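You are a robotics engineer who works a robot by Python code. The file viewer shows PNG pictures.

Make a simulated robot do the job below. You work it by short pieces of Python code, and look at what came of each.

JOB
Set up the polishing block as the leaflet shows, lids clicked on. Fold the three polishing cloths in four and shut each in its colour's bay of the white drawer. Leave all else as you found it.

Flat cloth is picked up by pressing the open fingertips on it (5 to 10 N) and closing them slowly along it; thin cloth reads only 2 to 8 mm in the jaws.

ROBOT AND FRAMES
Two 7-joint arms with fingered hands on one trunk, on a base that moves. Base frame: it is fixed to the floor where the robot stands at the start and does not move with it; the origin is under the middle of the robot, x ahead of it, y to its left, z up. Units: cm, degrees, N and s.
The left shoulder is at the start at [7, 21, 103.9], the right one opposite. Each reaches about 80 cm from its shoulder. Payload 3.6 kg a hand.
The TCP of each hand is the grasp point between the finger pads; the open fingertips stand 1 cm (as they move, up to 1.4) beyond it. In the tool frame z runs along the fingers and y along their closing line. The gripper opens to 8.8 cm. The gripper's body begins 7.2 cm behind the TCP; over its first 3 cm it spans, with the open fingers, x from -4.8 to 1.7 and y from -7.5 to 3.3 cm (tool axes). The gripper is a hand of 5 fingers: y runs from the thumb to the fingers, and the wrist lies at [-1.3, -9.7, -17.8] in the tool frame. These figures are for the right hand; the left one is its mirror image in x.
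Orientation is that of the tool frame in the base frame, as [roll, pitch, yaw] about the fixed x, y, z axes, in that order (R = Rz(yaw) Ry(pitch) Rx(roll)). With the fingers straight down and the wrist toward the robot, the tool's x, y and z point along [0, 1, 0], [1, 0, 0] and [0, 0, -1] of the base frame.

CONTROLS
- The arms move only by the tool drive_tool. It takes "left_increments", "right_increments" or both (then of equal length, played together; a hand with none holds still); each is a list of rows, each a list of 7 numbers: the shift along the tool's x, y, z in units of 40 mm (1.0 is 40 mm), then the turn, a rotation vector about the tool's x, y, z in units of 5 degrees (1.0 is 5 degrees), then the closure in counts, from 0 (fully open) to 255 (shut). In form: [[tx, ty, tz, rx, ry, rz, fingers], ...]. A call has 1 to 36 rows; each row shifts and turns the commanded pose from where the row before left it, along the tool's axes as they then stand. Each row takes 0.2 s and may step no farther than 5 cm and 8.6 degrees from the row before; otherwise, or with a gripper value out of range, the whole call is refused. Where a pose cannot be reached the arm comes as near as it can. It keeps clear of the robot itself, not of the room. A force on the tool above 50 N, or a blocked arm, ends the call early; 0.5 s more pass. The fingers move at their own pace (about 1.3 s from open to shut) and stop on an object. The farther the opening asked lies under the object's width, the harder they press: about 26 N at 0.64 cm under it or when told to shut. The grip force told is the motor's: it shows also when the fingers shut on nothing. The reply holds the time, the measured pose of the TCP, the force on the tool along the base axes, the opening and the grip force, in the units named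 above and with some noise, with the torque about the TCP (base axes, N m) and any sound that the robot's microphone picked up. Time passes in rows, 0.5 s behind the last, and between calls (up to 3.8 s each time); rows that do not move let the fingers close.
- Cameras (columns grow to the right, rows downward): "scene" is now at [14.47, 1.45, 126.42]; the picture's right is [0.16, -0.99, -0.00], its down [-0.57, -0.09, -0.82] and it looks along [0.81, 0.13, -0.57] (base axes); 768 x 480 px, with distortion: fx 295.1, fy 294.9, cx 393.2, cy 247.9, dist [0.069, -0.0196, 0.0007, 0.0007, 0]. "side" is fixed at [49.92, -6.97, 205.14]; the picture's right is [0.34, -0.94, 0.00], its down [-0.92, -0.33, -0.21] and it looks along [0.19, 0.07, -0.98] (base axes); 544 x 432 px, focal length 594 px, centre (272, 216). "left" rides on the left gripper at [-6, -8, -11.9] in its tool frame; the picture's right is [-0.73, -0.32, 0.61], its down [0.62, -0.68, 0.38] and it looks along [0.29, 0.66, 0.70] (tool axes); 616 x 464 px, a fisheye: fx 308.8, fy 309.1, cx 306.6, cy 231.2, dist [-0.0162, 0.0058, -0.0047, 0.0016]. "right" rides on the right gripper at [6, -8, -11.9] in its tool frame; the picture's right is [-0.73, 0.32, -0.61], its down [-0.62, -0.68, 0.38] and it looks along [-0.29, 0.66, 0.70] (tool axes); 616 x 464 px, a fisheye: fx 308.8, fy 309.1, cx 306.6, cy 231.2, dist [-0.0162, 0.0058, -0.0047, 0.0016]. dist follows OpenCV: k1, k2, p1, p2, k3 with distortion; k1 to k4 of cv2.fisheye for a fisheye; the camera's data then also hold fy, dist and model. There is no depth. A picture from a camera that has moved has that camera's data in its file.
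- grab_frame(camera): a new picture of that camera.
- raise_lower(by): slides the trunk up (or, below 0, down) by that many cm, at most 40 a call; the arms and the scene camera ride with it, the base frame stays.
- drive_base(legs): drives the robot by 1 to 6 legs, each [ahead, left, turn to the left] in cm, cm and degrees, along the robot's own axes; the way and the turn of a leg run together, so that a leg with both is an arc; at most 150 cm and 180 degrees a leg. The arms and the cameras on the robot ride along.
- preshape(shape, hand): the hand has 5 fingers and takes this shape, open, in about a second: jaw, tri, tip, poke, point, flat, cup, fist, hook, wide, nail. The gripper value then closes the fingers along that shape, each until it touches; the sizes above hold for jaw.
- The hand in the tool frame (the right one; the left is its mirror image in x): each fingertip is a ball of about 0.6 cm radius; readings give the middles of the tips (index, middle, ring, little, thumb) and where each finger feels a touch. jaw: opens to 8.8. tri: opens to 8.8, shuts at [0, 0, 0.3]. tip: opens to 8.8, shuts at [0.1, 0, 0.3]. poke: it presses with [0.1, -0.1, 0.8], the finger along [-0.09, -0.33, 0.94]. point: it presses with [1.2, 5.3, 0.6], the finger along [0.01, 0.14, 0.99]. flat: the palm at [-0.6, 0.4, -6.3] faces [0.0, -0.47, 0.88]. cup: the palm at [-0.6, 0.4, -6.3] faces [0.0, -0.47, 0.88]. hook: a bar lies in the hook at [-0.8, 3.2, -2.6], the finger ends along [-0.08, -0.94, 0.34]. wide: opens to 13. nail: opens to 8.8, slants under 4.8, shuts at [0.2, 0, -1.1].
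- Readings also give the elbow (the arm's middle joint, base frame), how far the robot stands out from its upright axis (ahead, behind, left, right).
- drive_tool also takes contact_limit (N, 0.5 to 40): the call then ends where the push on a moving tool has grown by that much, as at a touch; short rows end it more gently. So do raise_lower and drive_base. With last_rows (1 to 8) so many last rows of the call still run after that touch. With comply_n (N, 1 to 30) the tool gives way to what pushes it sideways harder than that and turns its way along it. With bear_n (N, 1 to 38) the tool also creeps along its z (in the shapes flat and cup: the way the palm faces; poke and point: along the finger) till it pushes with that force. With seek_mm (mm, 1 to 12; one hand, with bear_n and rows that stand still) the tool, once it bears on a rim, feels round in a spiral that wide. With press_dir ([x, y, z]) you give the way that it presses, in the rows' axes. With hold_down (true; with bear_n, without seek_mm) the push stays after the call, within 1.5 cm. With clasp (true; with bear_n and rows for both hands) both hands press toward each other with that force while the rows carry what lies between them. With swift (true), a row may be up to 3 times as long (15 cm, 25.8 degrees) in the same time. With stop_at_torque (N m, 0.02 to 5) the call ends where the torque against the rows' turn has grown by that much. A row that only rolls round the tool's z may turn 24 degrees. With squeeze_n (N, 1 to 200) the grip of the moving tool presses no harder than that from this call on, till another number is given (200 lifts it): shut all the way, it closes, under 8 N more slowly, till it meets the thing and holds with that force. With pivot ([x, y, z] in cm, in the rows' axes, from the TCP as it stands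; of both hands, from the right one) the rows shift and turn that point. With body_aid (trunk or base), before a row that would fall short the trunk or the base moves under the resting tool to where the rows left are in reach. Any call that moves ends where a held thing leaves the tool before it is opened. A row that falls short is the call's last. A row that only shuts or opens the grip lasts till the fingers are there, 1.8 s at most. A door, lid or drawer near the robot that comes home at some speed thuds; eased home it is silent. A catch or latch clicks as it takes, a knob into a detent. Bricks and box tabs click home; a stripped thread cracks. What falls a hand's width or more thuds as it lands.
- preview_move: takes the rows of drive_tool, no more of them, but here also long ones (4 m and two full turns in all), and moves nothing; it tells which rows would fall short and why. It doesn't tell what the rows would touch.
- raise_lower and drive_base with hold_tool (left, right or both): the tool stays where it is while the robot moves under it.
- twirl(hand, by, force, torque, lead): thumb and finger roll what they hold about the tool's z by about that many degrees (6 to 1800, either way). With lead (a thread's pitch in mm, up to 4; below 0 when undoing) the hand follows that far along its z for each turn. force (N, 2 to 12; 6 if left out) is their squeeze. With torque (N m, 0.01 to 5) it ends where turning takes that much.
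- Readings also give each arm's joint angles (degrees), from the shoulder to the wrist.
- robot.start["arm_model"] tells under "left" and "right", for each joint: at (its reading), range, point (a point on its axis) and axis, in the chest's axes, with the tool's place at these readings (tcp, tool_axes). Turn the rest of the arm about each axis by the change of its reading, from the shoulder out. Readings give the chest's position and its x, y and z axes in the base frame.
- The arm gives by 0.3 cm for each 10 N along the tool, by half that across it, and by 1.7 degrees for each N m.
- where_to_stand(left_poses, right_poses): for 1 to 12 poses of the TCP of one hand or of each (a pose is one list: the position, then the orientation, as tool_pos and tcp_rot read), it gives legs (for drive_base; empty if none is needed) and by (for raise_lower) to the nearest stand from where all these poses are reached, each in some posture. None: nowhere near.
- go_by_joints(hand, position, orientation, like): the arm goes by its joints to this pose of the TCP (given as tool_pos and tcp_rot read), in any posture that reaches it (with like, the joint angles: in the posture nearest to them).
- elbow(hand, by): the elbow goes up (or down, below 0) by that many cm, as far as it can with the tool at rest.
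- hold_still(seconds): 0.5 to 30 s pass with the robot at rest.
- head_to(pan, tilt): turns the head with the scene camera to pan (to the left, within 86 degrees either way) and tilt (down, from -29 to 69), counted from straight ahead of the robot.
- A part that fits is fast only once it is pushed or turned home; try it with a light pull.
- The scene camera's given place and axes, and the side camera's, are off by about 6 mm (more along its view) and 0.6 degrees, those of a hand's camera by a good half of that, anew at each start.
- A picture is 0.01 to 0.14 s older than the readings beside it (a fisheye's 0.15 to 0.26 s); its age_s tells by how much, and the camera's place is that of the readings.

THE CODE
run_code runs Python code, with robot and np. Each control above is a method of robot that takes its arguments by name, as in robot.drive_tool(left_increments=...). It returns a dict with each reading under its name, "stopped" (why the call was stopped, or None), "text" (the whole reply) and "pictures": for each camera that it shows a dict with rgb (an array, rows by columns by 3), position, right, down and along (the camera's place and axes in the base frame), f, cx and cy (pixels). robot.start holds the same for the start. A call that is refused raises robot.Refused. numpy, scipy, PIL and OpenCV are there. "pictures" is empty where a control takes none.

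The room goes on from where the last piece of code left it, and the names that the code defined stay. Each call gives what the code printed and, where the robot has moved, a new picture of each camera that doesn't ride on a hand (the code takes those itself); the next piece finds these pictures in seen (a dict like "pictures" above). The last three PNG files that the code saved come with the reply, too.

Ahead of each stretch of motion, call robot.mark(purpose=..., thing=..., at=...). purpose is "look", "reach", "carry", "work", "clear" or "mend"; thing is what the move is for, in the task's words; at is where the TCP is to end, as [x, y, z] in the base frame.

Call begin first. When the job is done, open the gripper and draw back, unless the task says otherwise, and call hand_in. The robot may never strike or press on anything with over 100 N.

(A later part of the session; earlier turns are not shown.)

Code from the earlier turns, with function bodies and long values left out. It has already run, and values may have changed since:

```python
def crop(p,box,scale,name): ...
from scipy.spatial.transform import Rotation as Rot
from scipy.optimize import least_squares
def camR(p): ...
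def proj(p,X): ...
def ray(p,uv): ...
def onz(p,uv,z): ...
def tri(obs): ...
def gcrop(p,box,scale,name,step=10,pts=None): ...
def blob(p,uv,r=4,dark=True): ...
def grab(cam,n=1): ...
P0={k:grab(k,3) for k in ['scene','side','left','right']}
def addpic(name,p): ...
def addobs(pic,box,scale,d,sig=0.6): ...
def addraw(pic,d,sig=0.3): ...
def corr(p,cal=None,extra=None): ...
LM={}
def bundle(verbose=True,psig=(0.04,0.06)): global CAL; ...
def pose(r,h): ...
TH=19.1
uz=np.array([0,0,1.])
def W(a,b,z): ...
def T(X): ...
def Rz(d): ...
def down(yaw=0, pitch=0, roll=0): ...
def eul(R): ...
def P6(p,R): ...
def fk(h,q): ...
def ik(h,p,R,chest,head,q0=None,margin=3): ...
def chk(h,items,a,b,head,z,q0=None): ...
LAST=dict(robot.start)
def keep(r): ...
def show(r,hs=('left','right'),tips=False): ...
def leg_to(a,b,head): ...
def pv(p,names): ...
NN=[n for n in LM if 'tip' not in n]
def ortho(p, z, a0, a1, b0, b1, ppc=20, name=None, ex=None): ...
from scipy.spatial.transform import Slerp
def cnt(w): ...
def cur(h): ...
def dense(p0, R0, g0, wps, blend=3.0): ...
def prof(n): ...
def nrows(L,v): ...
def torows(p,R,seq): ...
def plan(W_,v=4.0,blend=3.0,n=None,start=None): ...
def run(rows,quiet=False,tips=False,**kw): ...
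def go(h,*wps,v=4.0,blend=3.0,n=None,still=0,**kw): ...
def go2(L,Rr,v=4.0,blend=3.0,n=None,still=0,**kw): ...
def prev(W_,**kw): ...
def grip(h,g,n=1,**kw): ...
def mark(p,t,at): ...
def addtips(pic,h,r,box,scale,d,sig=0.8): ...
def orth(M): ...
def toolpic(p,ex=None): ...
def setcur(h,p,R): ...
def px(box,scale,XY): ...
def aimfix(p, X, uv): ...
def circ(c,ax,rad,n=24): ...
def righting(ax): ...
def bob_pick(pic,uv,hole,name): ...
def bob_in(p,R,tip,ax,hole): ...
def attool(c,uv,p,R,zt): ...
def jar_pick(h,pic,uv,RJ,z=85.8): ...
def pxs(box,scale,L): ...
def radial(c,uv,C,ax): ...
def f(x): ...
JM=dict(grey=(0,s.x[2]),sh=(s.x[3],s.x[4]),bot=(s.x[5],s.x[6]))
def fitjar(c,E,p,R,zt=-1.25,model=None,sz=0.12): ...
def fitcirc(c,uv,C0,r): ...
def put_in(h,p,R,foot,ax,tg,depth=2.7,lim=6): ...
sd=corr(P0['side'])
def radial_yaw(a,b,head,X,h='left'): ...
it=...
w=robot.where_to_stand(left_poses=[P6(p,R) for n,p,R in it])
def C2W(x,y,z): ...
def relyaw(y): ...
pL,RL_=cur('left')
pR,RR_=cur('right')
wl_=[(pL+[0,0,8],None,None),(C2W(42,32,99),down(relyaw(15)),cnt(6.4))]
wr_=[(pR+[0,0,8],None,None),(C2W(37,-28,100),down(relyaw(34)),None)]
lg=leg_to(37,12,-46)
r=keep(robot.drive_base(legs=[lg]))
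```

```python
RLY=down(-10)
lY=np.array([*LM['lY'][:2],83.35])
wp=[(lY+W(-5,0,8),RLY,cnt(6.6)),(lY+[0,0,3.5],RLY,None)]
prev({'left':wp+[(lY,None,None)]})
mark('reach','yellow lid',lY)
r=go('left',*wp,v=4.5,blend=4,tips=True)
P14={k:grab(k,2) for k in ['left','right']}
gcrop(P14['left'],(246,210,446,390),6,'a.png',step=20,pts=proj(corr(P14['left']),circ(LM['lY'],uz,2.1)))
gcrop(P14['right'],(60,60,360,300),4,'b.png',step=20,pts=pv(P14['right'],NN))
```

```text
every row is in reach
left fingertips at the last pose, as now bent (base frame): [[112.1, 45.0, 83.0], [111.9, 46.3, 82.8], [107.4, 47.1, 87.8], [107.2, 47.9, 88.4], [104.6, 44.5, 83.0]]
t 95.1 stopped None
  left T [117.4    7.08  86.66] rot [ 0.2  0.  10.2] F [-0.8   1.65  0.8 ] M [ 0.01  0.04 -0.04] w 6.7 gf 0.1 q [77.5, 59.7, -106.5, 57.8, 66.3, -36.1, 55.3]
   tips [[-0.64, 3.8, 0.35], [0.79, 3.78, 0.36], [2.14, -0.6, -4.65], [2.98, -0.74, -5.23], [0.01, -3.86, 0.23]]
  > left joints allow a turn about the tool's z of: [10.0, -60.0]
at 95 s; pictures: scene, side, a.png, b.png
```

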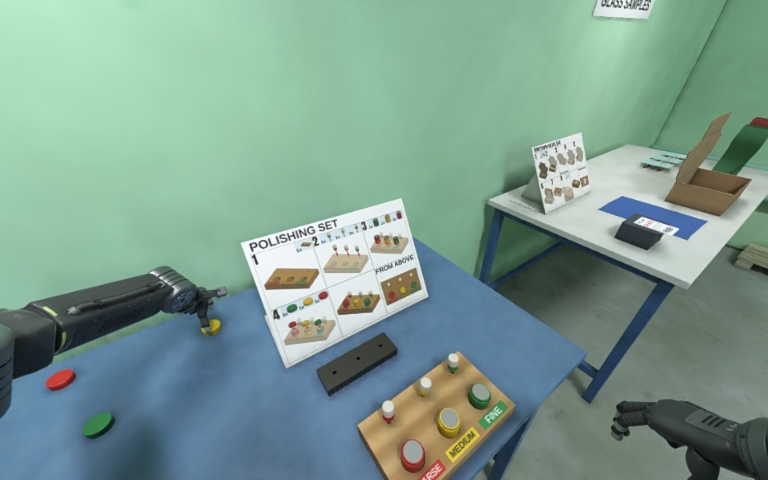

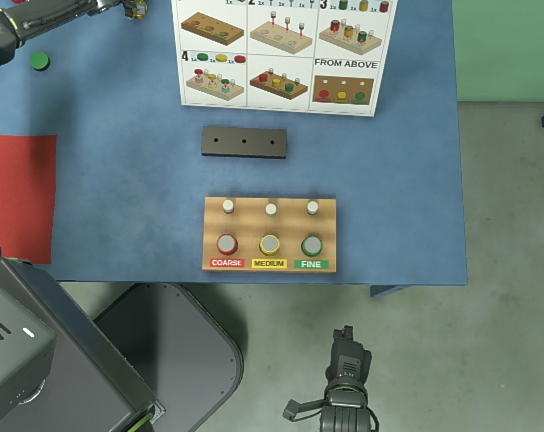

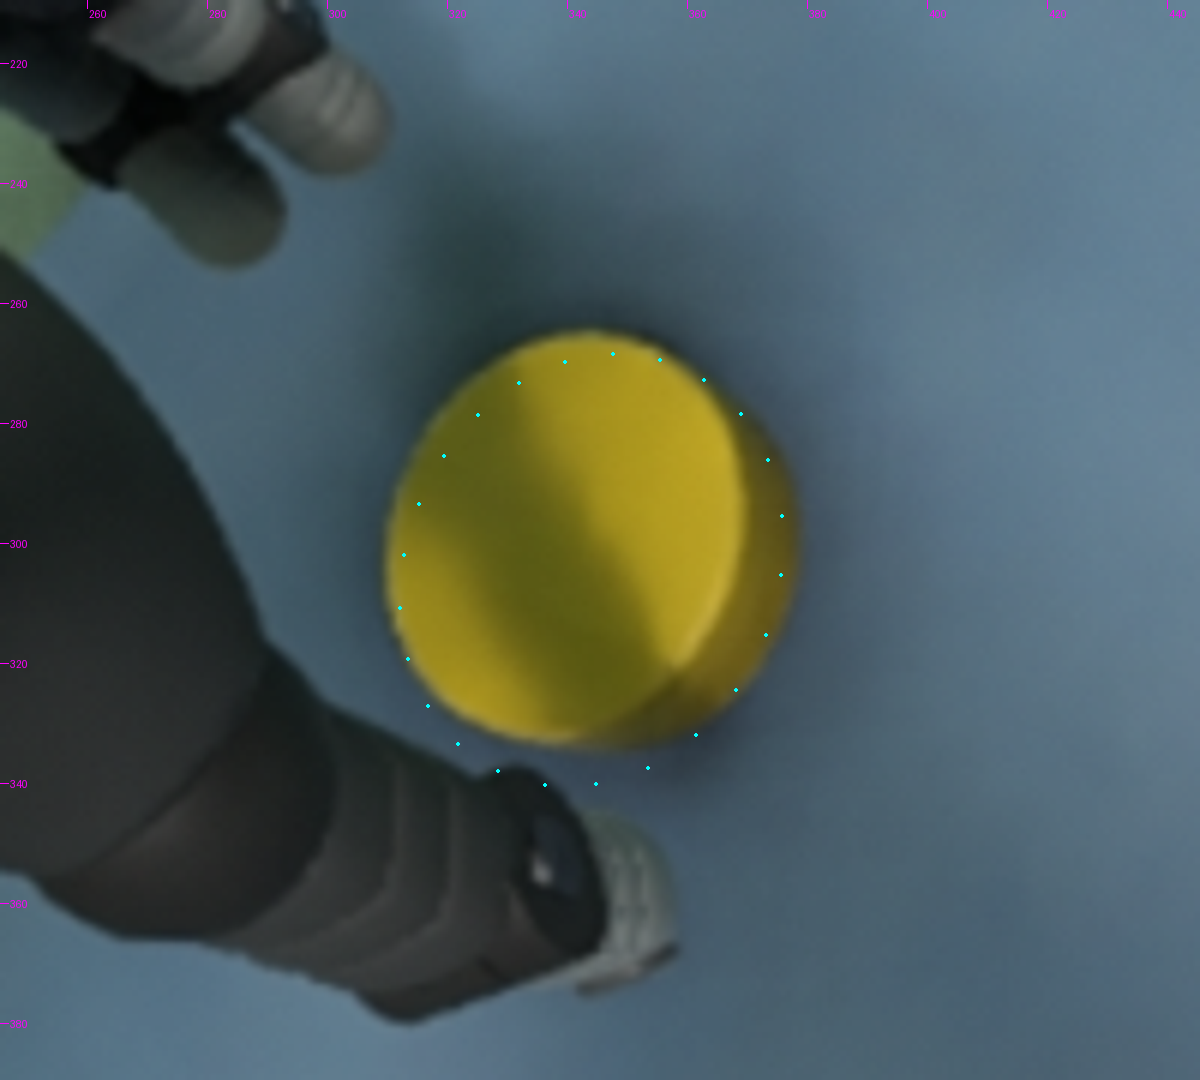

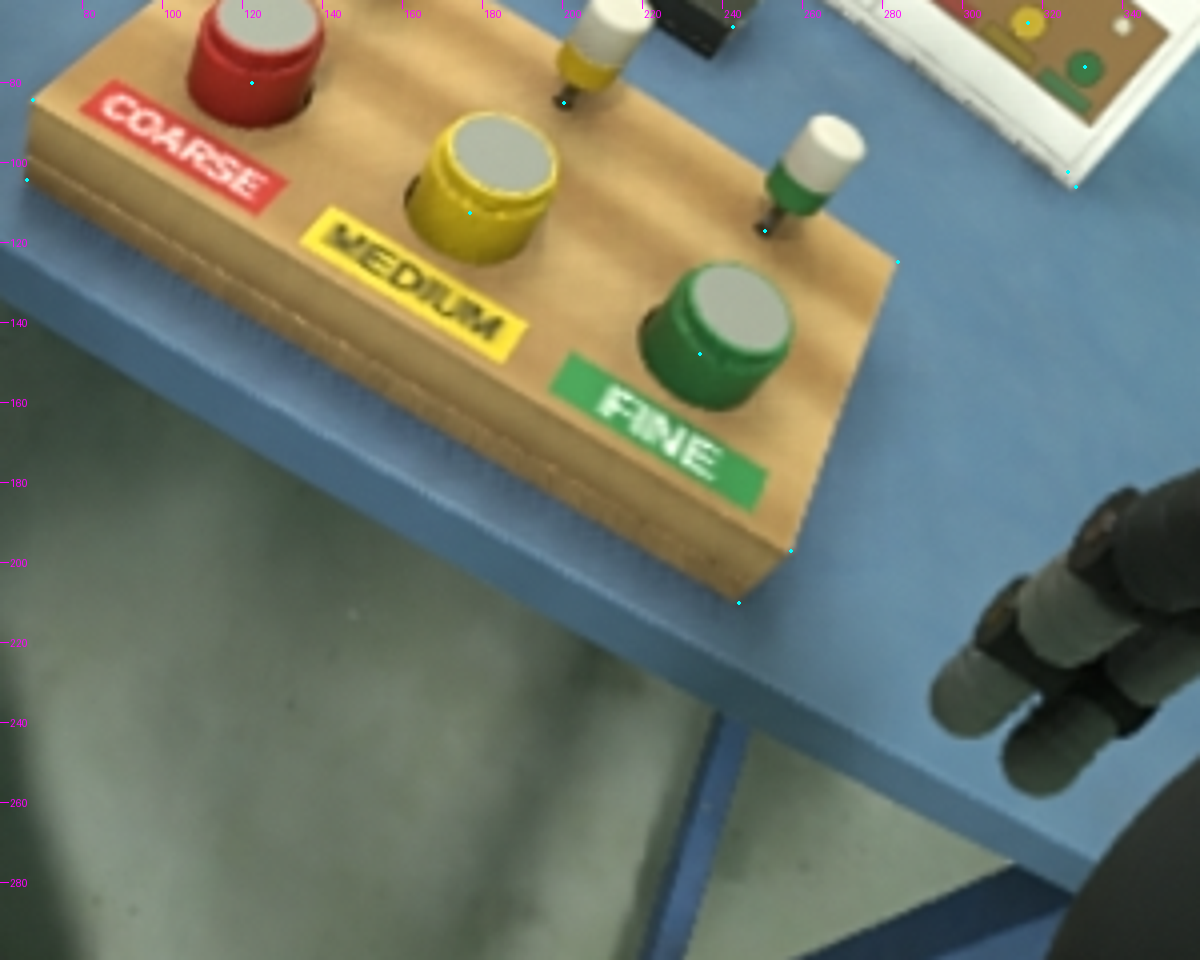

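```python
c=corr(P14['left']); B=(246,210)
E=dict(top=pxs(B,6,[(386,560),(400,480),(450,400),(520,348),(590,331),(660,355),(720,410),(745,500),(728,590),(680,668),(610,722),(545,742),(470,722),(410,655)]),bot=pxs(B,6,[(801,510),(785,450),(792,590),(760,665),(705,725),(640,749)]))
ZT=82.25
def f(x):
    C=np.array([x[0],x[1],ZT])
    return np.concatenate([radial(c,E['top'],C+uz*x[2],uz)-x[3],radial(c,E['bot'],C,uz)-x[3]])
s=least_squares(f,[*LM['lY'][:2],1.3,2]); print(s.x,np.abs(s.fun).max(),T([s.x[0],s.x[1],ZT]))
lidY=np.array([s.x[0],s.x[1],ZT]); LIDM=dict(top=(0,s.x[3]),bot=(s.x[2],s.x[3]))
p,R=toolpic(P14['left']); print(T(p))
cr=corr(P14['right']); cs=corr(seen['scene']|{'cam':'scene'}); sd=corr(seen['side']|{'cam':'side'})
gcrop(seen['side'],(205,225,335,265),10,'a.png')
gcrop(seen['scene'],(390,370,510,480),9,'b.png')
print(T(onz(cr,pxs((60,60),4,[(503,153),(741,307)]),88.25)))
```

```text
[108.89  45.32   1.3    2.05] 0.044745024106011666 [117.73   7.19  82.25]
[117.38   7.14  86.63]
[[ 63.35 -22.89  88.25]
 [ 63.07 -31.33  88.25]]
at 95 s; pictures: a.png, b.png
```

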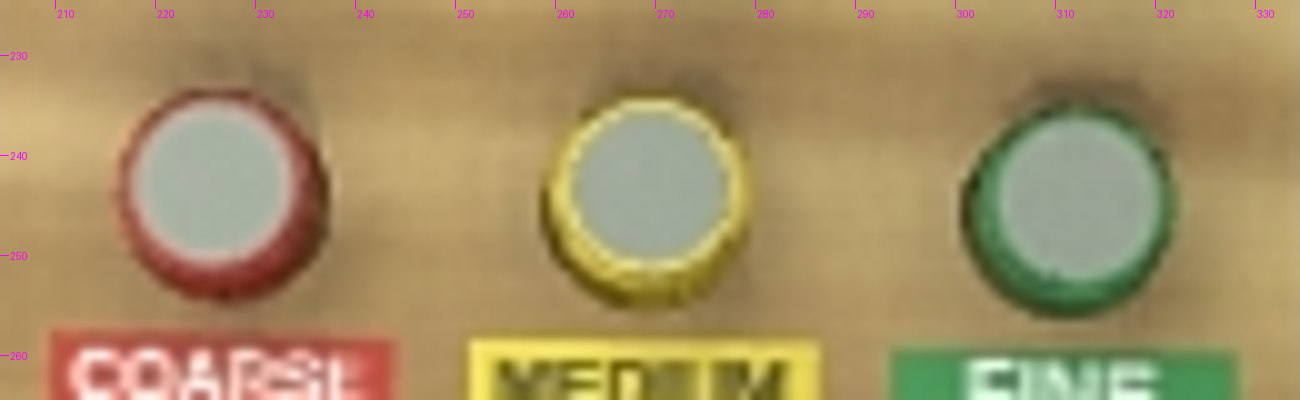

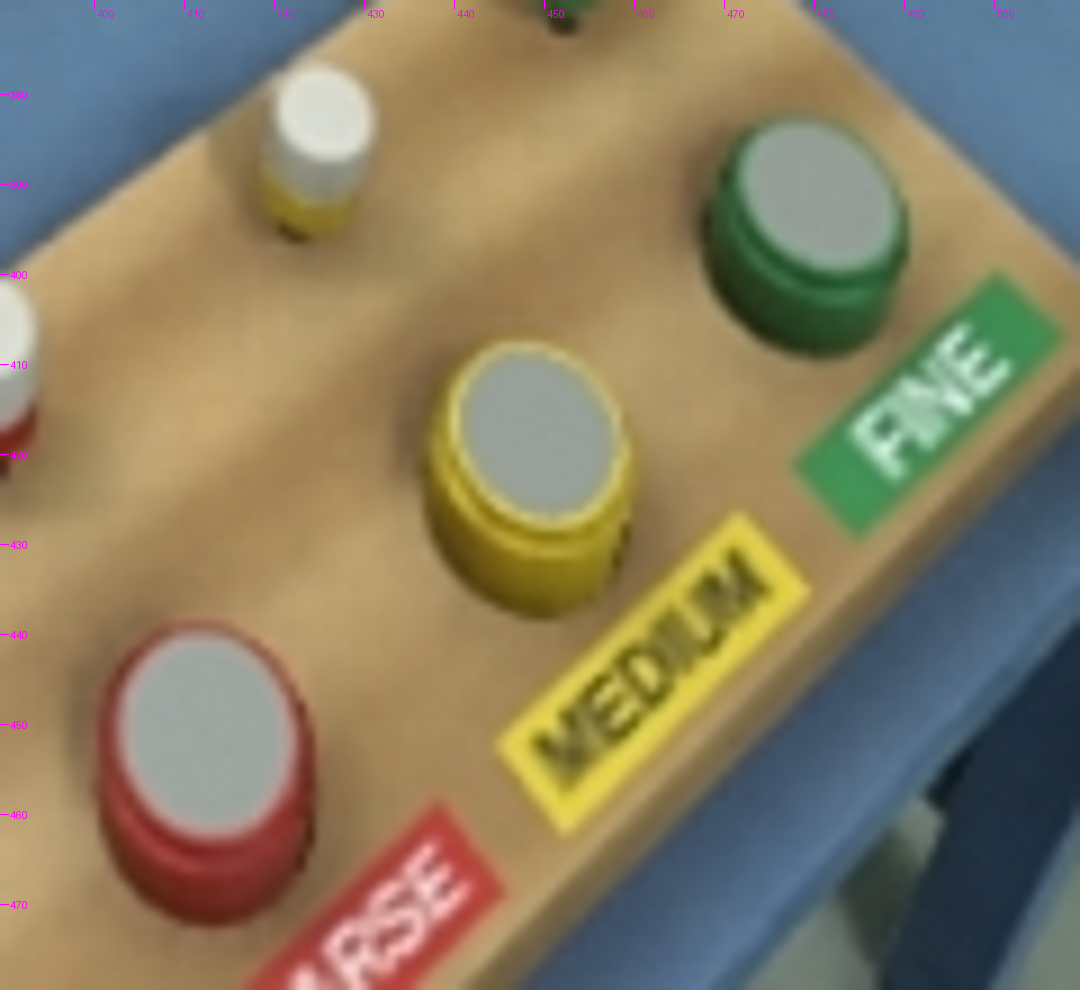

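```python
JT={}
for k,us,uc in [('R',(212,182),(208,733)),('Y',(651,181),(539,432)),('G',(1079,198),(820,193))]:
    obs=[(sd,px((205,225),10,us)),(cs,px((390,370),9,uc))]
    if k!='R': obs.append((cr,px((60,60),4,{'Y':(503,153),'G':(741,307)}[k])))
    print(k,T(tri(obs)[0]),[T(onz(o[0],o[1],88.25)) for o in obs]); JT[k]=onz(sd,obs[0][1],88.25)
def lid_pick(pic,C,RL):
    p,R=toolpic(pic); setcur('left',p,R)
    g=np.array([C[0],C[1],83.25])+RL@np.array([0,0.1,0])
    r=go('left',(g,RL,None),v=1.2,contact_limit=3)
    r=grip('left',255,1,squeeze_n=14,tips=True)
    return g
g=lid_pick(P14['left'],lidY,RLY)
RJY=down(-88)
tgt=JT['Y']+[0,0,1.0+1.2]+RJY@np.array([0,0.5,0])
mark('carry','yellow lid',JT['Y']+[0,0,0.5])
wp=[(g+[0,0,5]+W(-2,0,0),None,None),(W(88,5,96),down(-35),None),(np.array([tgt[0],tgt[1],96.0])+W(2,3,0),RJY,None),(tgt+[0,0,2],RJY,None),(tgt,RJY,None)]
prev({'left':wp})
```

```text
R [ 63.39 -14.29  88.39] [array([ 63.45, -14.27,  88.25]), array([ 63.38, -14.34,  88.25])]
Y [ 63.44 -22.94  88.23] [array([ 63.53, -22.94,  88.25]), array([ 63.37, -23.01,  88.25]), array([ 63.35, -22.89,  88.25])]
G [ 63.22 -31.41  88.19] [array([ 63.26, -31.39,  88.25]), array([ 63.19, -31.46,  88.25]), array([ 63.07, -31.33,  88.25])]
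t 97.1 stopped None
  left T [117.57   7.1   83.39] rot [0.1 0.  9.7] F [-0.82  0.07 -0.8 ] M [0.   0.01 0.02] w 6.7 gf 0.1 q [72.7, 56.1, -105.8, 51.5, 67.4, -32.1, 55.2]
  > left joints allow a turn about the tool's z of: [10.0, -50.0]
t 99.5 stopped None
  left T [117.57   7.12  83.37] rot [0.1 0.  9.7] F [ 0.09 -0.03  0.9 ] M [ 0.01  0.03 -0.02] w 3.35 gf 11.3 q [72.6, 56.0, -105.8, 51.5, 67.4, -32.1, 55.2]
   tips [[-0.61, 1.92, 0.23], [0.81, 1.94, 0.33], [2.11, -0.58, -5.07], [3.08, -0.69, -5.6], [-0.01, -2.84, 0.23]]
  > left_mean force: [-0.01, -0.04, 0.07]
  > left_touch: [[-0.63, 1.58, 0.31], [0.76, 1.43, 0.3], -, -, [-0.04, -2.46, 0.23]]
  > right_mean force: [-0.03, -0.13, 0.14]
  > left joints allow a turn about the tool's z of: [10.0, -50.0]
every row is in reach
left fingertips at the last pose, as now bent (base frame): [[67.7, -3.3, 89.9], [69.1, -2.7, 89.9], [69.4, 0.1, 95.3], [70.2, 0.5, 95.9], [66.6, 1.5, 90.0]]
at 99 s; pictures: scene, side
```

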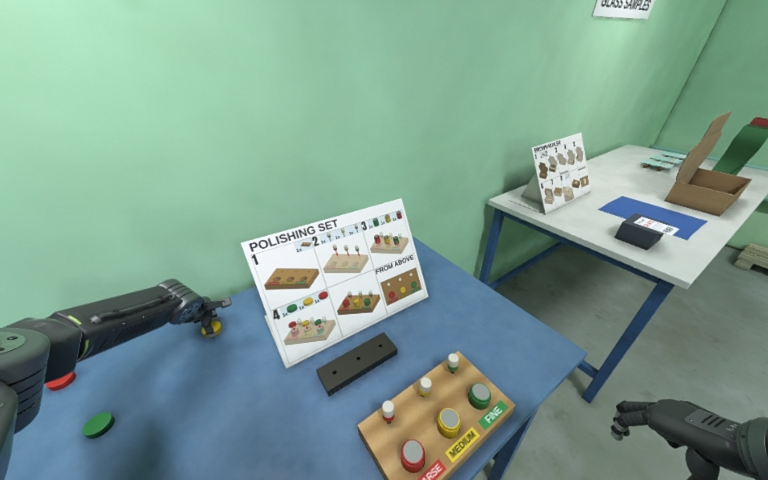

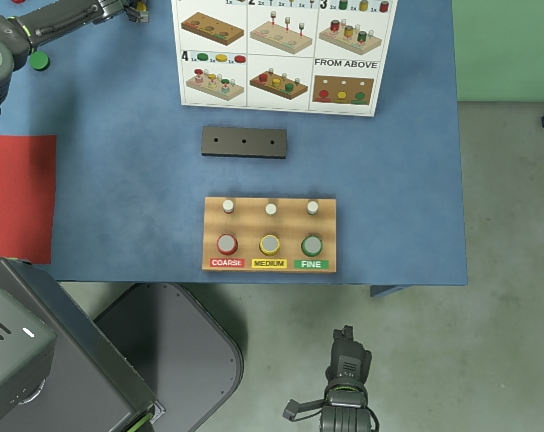

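```python
def sync(h):
    pic=grab(h); p1,R1=toolpic(pic); p2,R2=cur(h)
    R=Slerp([0,1],Rot.from_matrix([R1,R2]))(0.5).as_matrix(); setcur(h,(p1+p2)/2,R); return pic
pg=sync('left')
r=go('left',*wp,v=4.5,blend=6,tips=True)
P15={k:grab(k,2) for k in ['left','right','scene']}
gcrop(P15['left'],(246,220,406,370),7,'a.png',step=20,pts=proj(corr(P15['left']),circ(JT['Y'],uz,1.57)))
gcrop(P15['right'],(140,50,240,140),10,'b.png',step=20,pts=proj(corr(P15['right']),circ(JT['Y'],uz,1.57)))
gcrop(pg,(246,220,406,370),5,'c.png',step=20)
```

```text
t 104.7 stopped None
  left T [ 63.5  -23.42  90.18] rot [-0.2  0.2 88.2] F [ 0.03 -0.22  0.4 ] M [ 0.04  0.04 -0.03] w 3.12 gf 14.4 q [80.9, 23.5, -106.2, 113.0, 39.3, -55.4, 65.8]
   tips [[-0.8, 1.82, 0.24], [0.81, 1.94, 0.33], [2.09, -0.37, -5.5], [3.13, -0.52, -5.87], [-0.01, -2.84, 0.23]]
  > left_touch: [[-0.55, 1.49, 0.28], [0.74, 1.67, 0.32], -, -, [0.05, -2.44, 0.25]]
  > left joints allow a turn about the tool's z of: [30.0, -110.0]
at 105 s; pictures: scene, side, a.png, b.png, c.png
```

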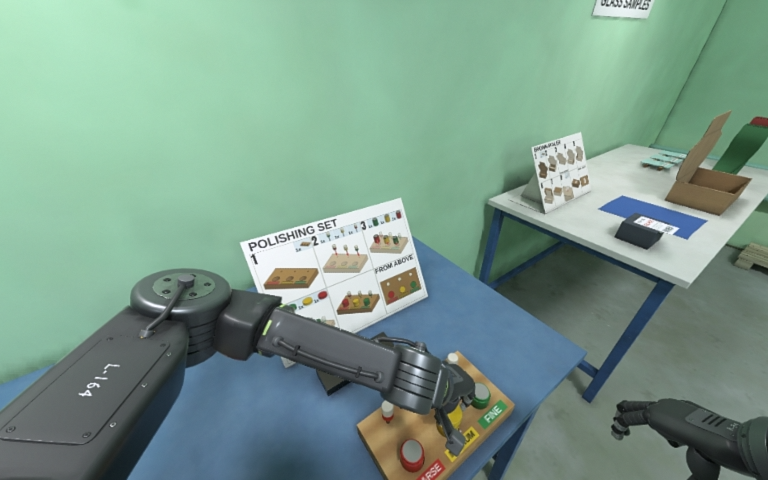

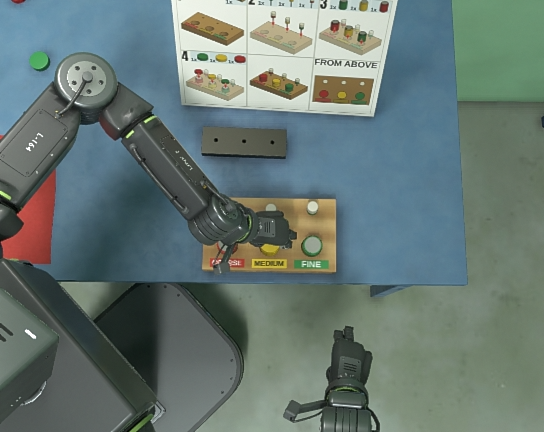

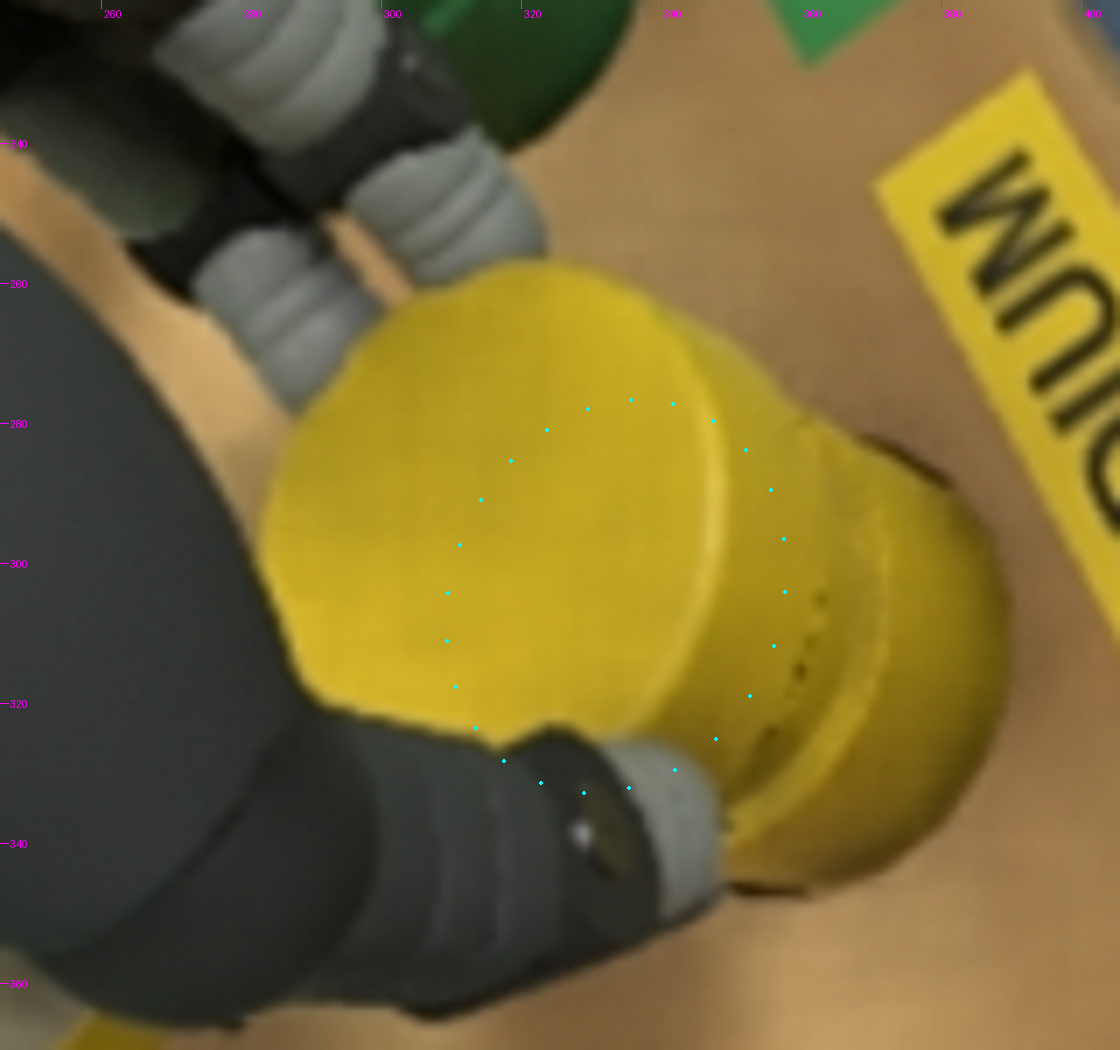

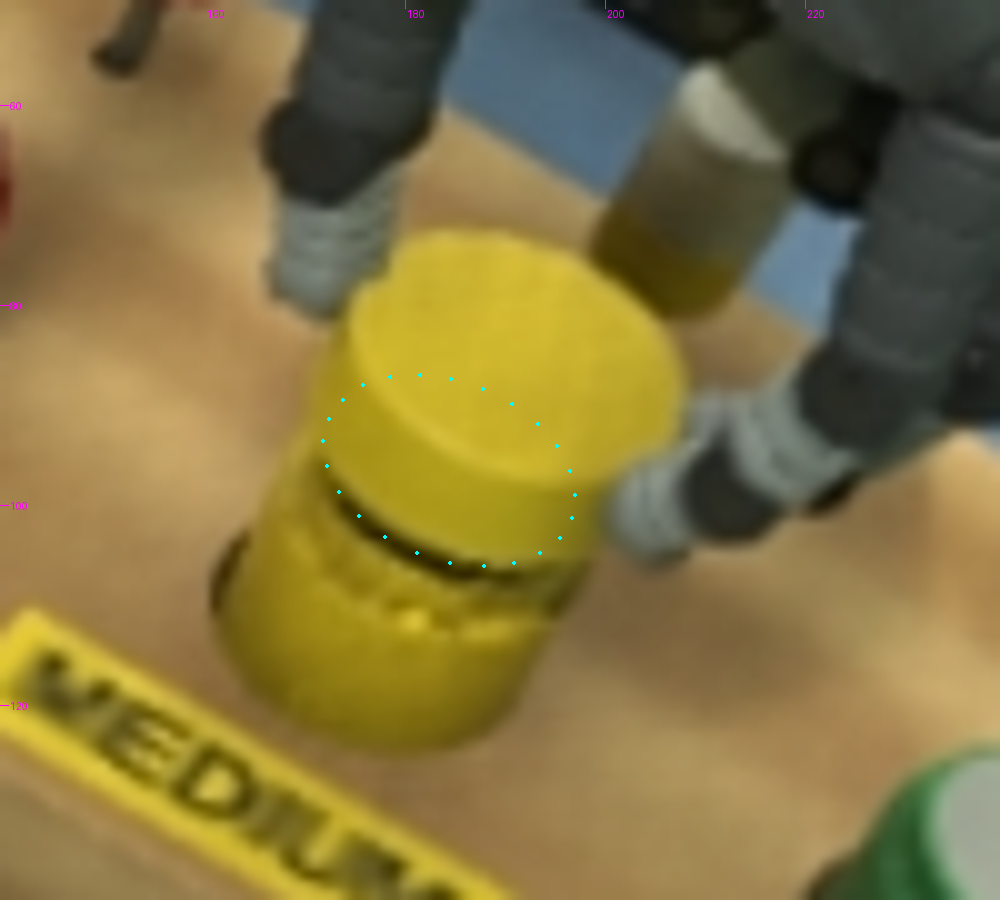

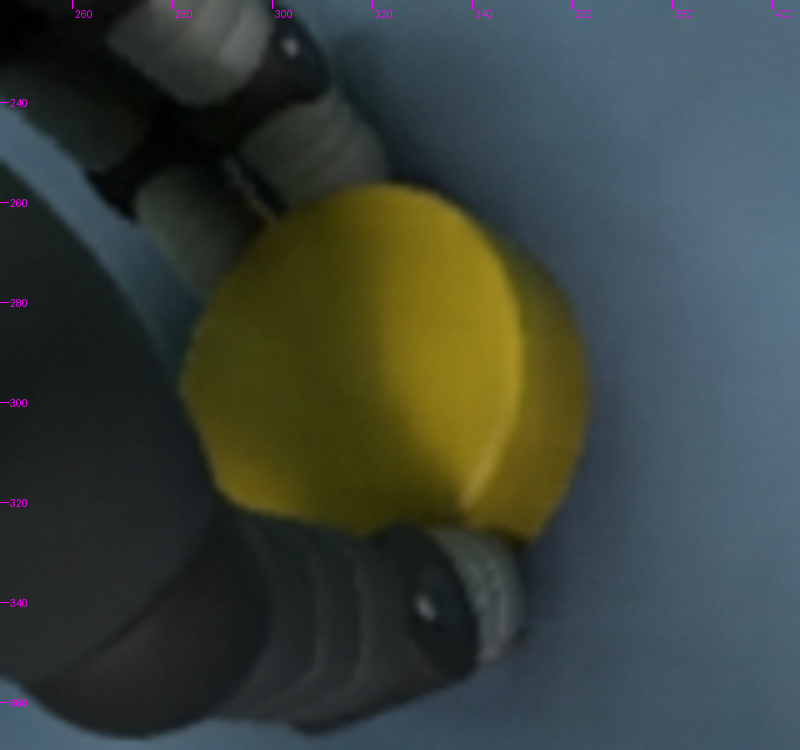

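```python
def fitlid(views,p,R,jar0,zt=-0.2):
    # views: (cam, dict(top,bot,sh)); the first is the holding hand's; others get a free shift
    def geo(x):
        ax=R@np.array([x[3],x[4],1.]); ax/=np.linalg.norm(ax); return p+R@x[:3],ax,np.array([x[5],x[6],jar0[2]])
    def f(x):
        C,ax,J=geo(x); out=[[(x[2]-zt)/.15,x[3]/.08,x[4]/.08],(J-jar0)[:2]/0.2]
        for i,(c,E) in enumerate(views):
            c=dict(c); sg=0.03 if i==0 else 0.05
            if i: sh=x[7+3*(i-1):10+3*(i-1)]; c['position']=c['position']+sh; out.append(sh/0.12)
            for k in E:
                if k in LIDM: out.append((radial(c,E[k],C+ax*LIDM[k][0],ax)-LIDM[k][1])/sg)
                else: out.append((radial(c,E[k],J-uz*JM[k][0],uz)-JM[k][1])/sg)
        return np.concatenate(out)
    s=least_squares(f,[0,-.5,zt,0,0,*jar0[:2]]+[0]*(3*len(views)-3),loss='soft_l1'); C,ax,J=geo(s.x)
    print('in hand',s.x[:5],'shift',s.x[7:],'rms',np.sqrt(np.mean(s.fun**2)).round(2),'rim',T(C+ax*1.3),'axis',T(ax),'jar',T(J),'tool',T(p))
    return C,ax,J
cl,cr=corr(P15['left']),corr(P15['right']); p,R=toolpic(P15['left'])
B=(246,220); EL=dict(top=pxs(B,7,[(262,530),(285,440),(470,275),(540,259),(610,278),(680,345),(718,440),(724,520),(705,610),(665,690),(625,730)]),bot=pxs(B,7,[(805,430),(825,520),(820,600),(800,670),(770,735),(735,785)]),sh=pxs(B,7,[(889,580),(880,680),(845,750),(790,810),(735,848)]))
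B=(140,50); ER=dict(top=pxs(B,10,[(350,315),(400,245),(470,231),(560,252),(640,310),(687,390),(560,487),(490,475),(420,430),(370,370)]),bot=pxs(B,10,[(330,480),(380,520),(450,552),(520,568)]),sh=pxs(B,10,[(300,545),(360,600),(430,632),(500,638)]))
fitlid([(cl,EL)],p,R,JT['Y'])
C,ax,J=fitlid([(cl,EL),(cr,ER)],p,R,JT['Y'])
pts=np.vstack([circ(C,ax,2.05,36),circ(C+1.3*ax,ax,2.05,36),circ(J-uz*.6,uz,1.96,36)])
gcrop(P15['left'],(246,220,406,370),7,'a.png',step=20,pts=proj(cl,pts))
gcrop(P15['right'],(140,50,240,140),10,'b.png',step=20,pts=proj(cr,pts))
```

```text
in hand [-0.15 -0.71 -0.38 -0.02 -0.05] shift [] rms 0.89 rim [ 63.25 -22.59  89.25] axis [-0.02  0.05 -1.  ] jar [ 63.43 -22.75  88.25] tool [ 63.45 -23.36  90.17]
in hand [-0.1  -0.59 -0.2  -0.01 -0.04] shift [-0.09  0.32  0.03] rms 1.04 rim [ 63.32 -22.72  89.07] axis [-0.01  0.04 -1.  ] jar [ 63.45 -22.74  88.25] tool [ 63.45 -23.36  90.17]
at 105 s; pictures: a.png, b.png
```

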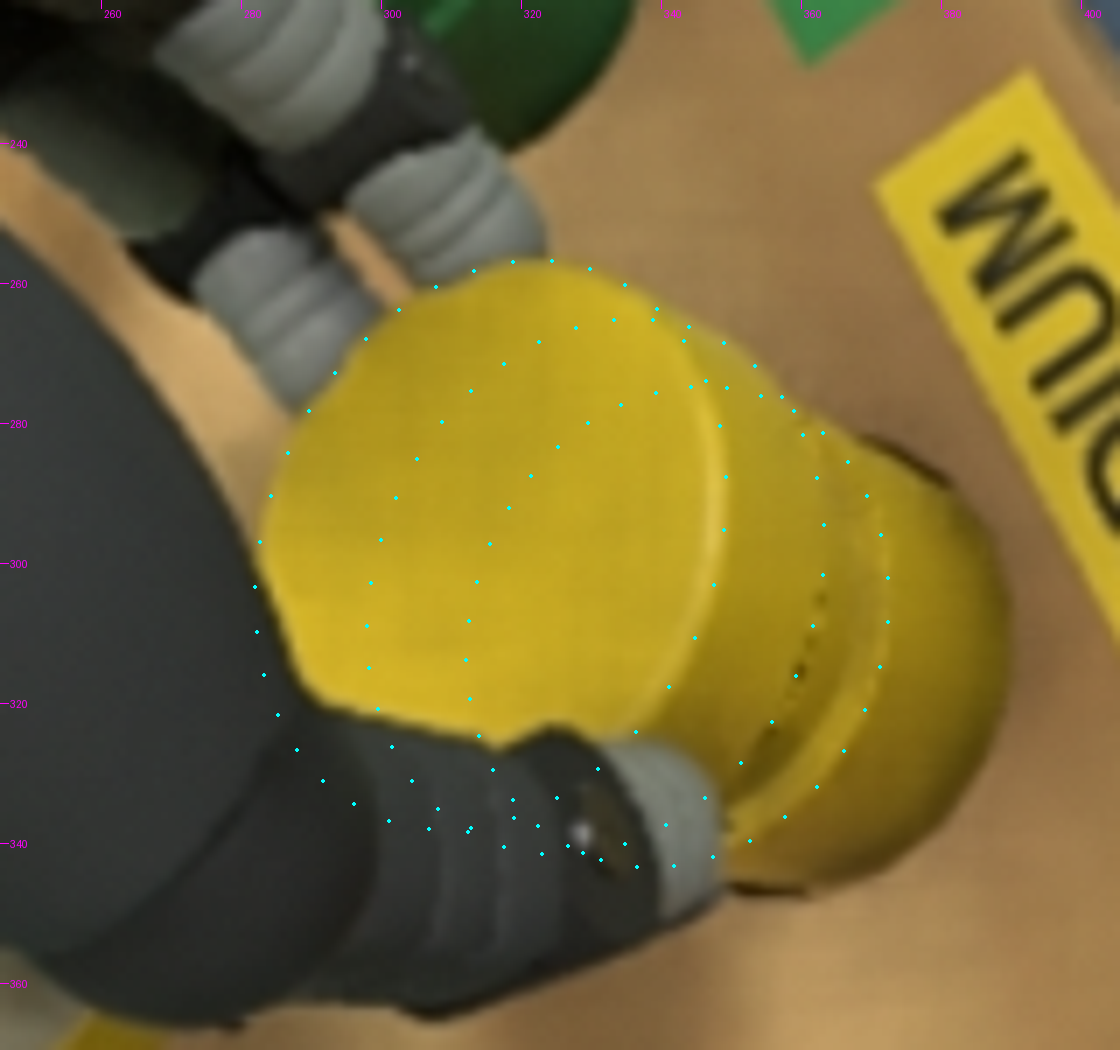

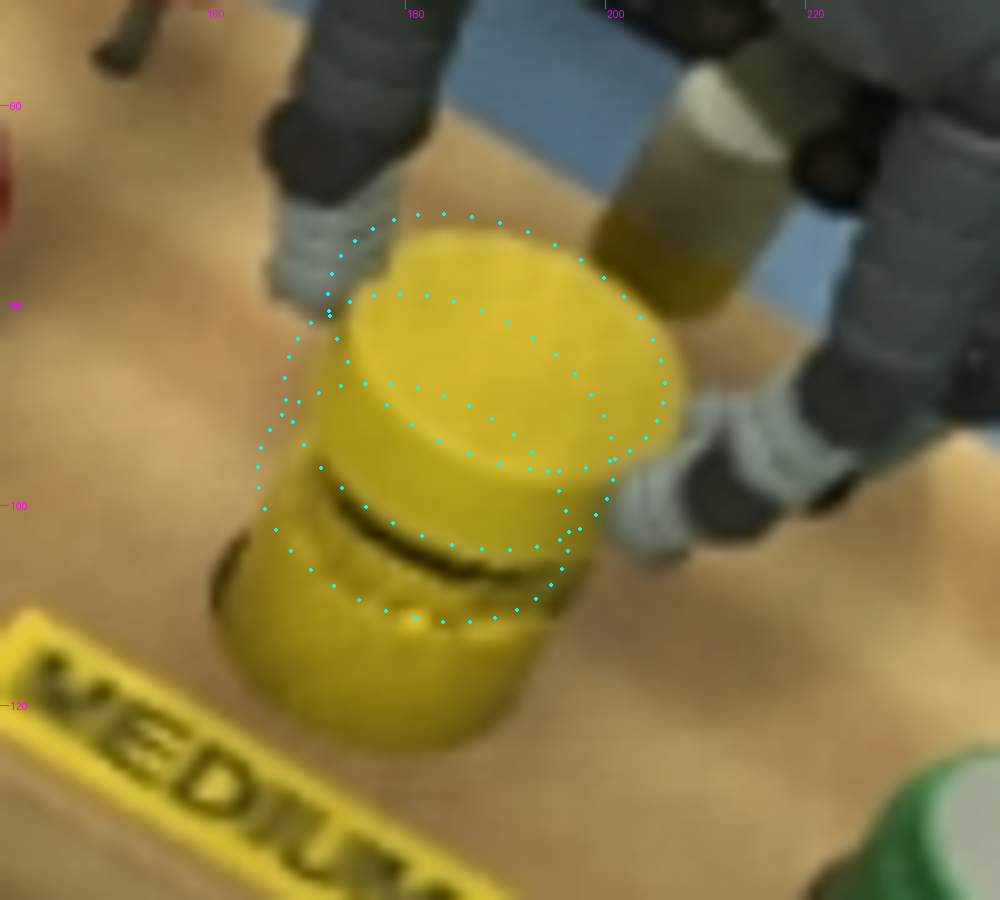

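```python
def lid_on(p,R,C,ax,J,lim=8):
    rim=C+ax*1.3; fT=R.T@(rim-p); R2=righting(ax)@R; base=J-R2@fT; hgt=rim[2]-J[2]
    Rm=Slerp([0,1],Rot.from_matrix([R,R2]))(0.7).as_matrix()
    seq=[(p*0.3+0.7*(base+[0,0,hgt*0.85]),Rm,255),(base+[0,0,min(hgt*0.6,0.5)],R2,255)]+[(base-[0,0,z],R2,255) for z in (-0.2,0,0.2,0.4,0.6,0.8,1.0,1.2,1.4)]
    r=run({'left':torows(p,R,seq)},contact_limit=lim)
    print('rim below jar top',J[2]-(cur('left')[0]+cur('left')[1]@fT)[2]); return fT
mark('work','yellow lid',JT['Y']+[0,0,0.3])
fT=lid_on(p,R,C,ax,J)
P16={k:grab(k,2) for k in ['left','right']}
gcrop(P16['left'],(246,220,406,370),5,'a.png',step=20)
gcrop(P16['right'],(140,50,240,140),8,'b.png',step=20)
```

```text
t 107.3 stopped stopped in row 11 (left hand): the force on the tool changed by as much as was asked; the commanded pose now lies on the row's line, as far along as the tool got
  left T [ 63.62 -23.26  88.74] rot [-2.3 -0.8 88.1] F [-1.78  1.57  1.3 ] M [ 0.1   0.01 -0.04] w 3.17 gf 13.9 q [77.9, 24.1, -106.5, 113.0, 33.4, -55.0, 67.3]
  > left_touch: [[-0.67, 1.47, 0.35], [0.77, 1.52, 0.39], -, -, [0.0, -2.51, 0.29]]
  > left joints allow a turn about the tool's z of: [30.0, -130.0]
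  > heard: snap
  > stopped in row 11 (left hand): the force on the tool changed by as much as was asked; the commanded pose now lies on the row's line, as far along as the tool got
rim below jar top 0.6293168614094355
at 107 s; pictures: scene, side, a.png, b.png
```

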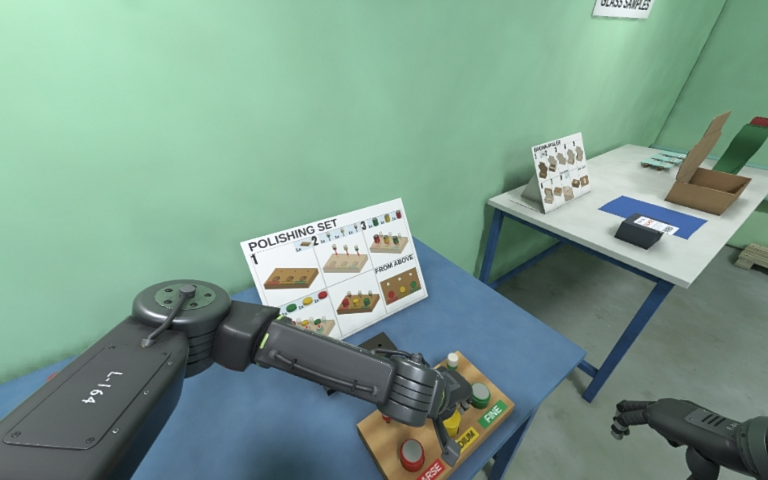

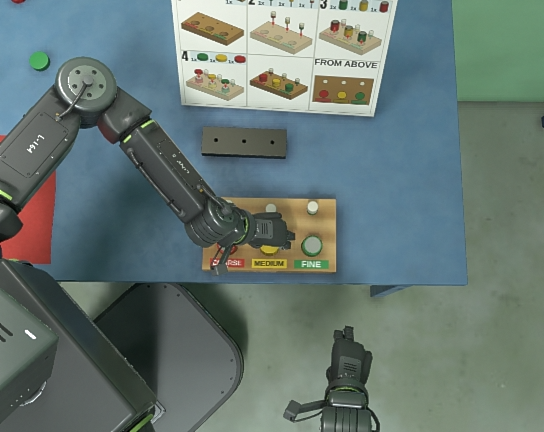

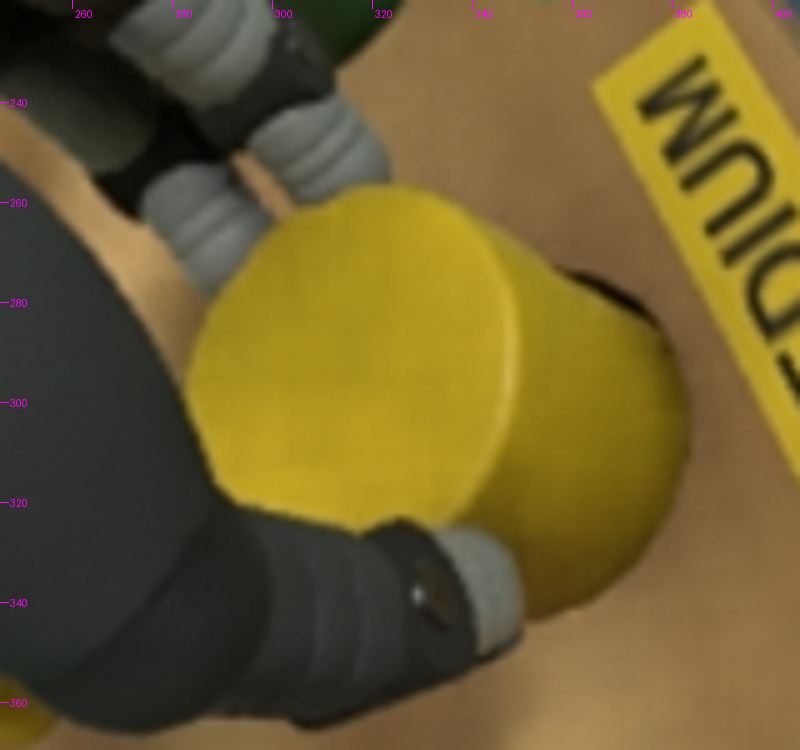

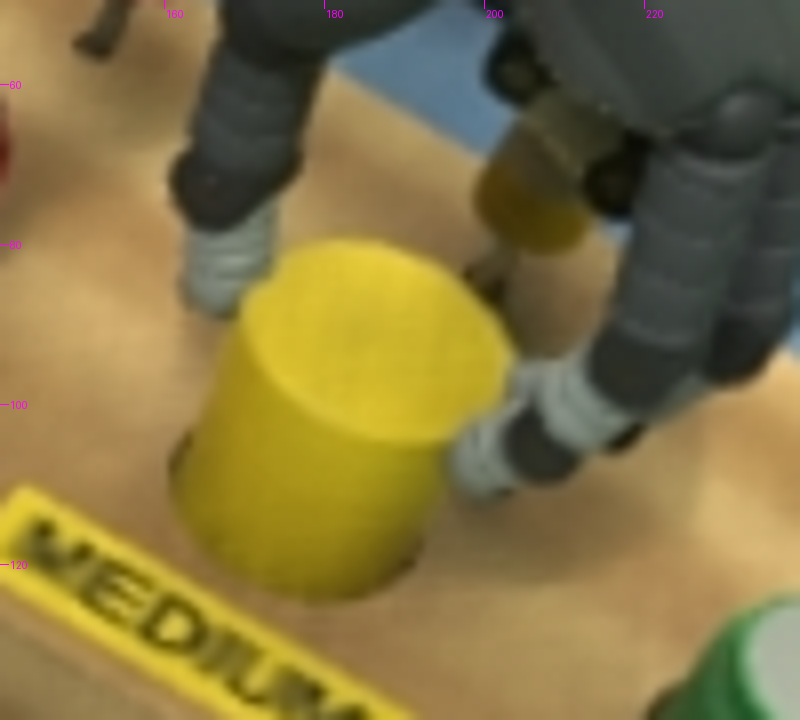

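```python
p,R=cur('left')
mark('clear','yellow lid',p+[0,0,7])
r=grip('left',cnt(5.9),1,quiet=True)
RLG=down(0)
lG=np.array([*(LM['lG']+W(0.4,0,0))[:2],83.3])
mark('reach','green lid',lG)
wp=[(p+[0,0,7.5],None,None),(W(84,6,96),down(-38),cnt(6.6)),(lG+W(-2,-2,8),RLG,None),(lG+[0,0,3.5],RLG,None)]
r=go('left',*wp,v=4.5,blend=5)
P17={k:grab(k,2) for k in ['left','right']}
gcrop(P17['left'],(246,210,446,390),6,'a.png',step=20)
gcrop(P17['right'],(60,40,300,200),4,'b.png',step=20)
```

```text
t 111.3 stopped None
  left T [77.14 -4.34 96.  ] rot [-0.4 -0.3 55.5] F [-0.16 -0.16 -0.8 ] M [-0.01 -0.04 -0.02] w 6.51 gf 0.0 q [85.7, 68.0, -105.7, 143.9, 35.6, -68.8, 79.0]
  > left hand out of reach, approached as far as the arm can: row 9 (row 9: joint 4 at its end (1 is at the shoulder); short by 3.3 cm and 4.0 degrees)
  > left joints allow a turn about the tool's z of: [230.0, 0.0]
at 111 s; pictures: scene, side, a.png, b.png
```

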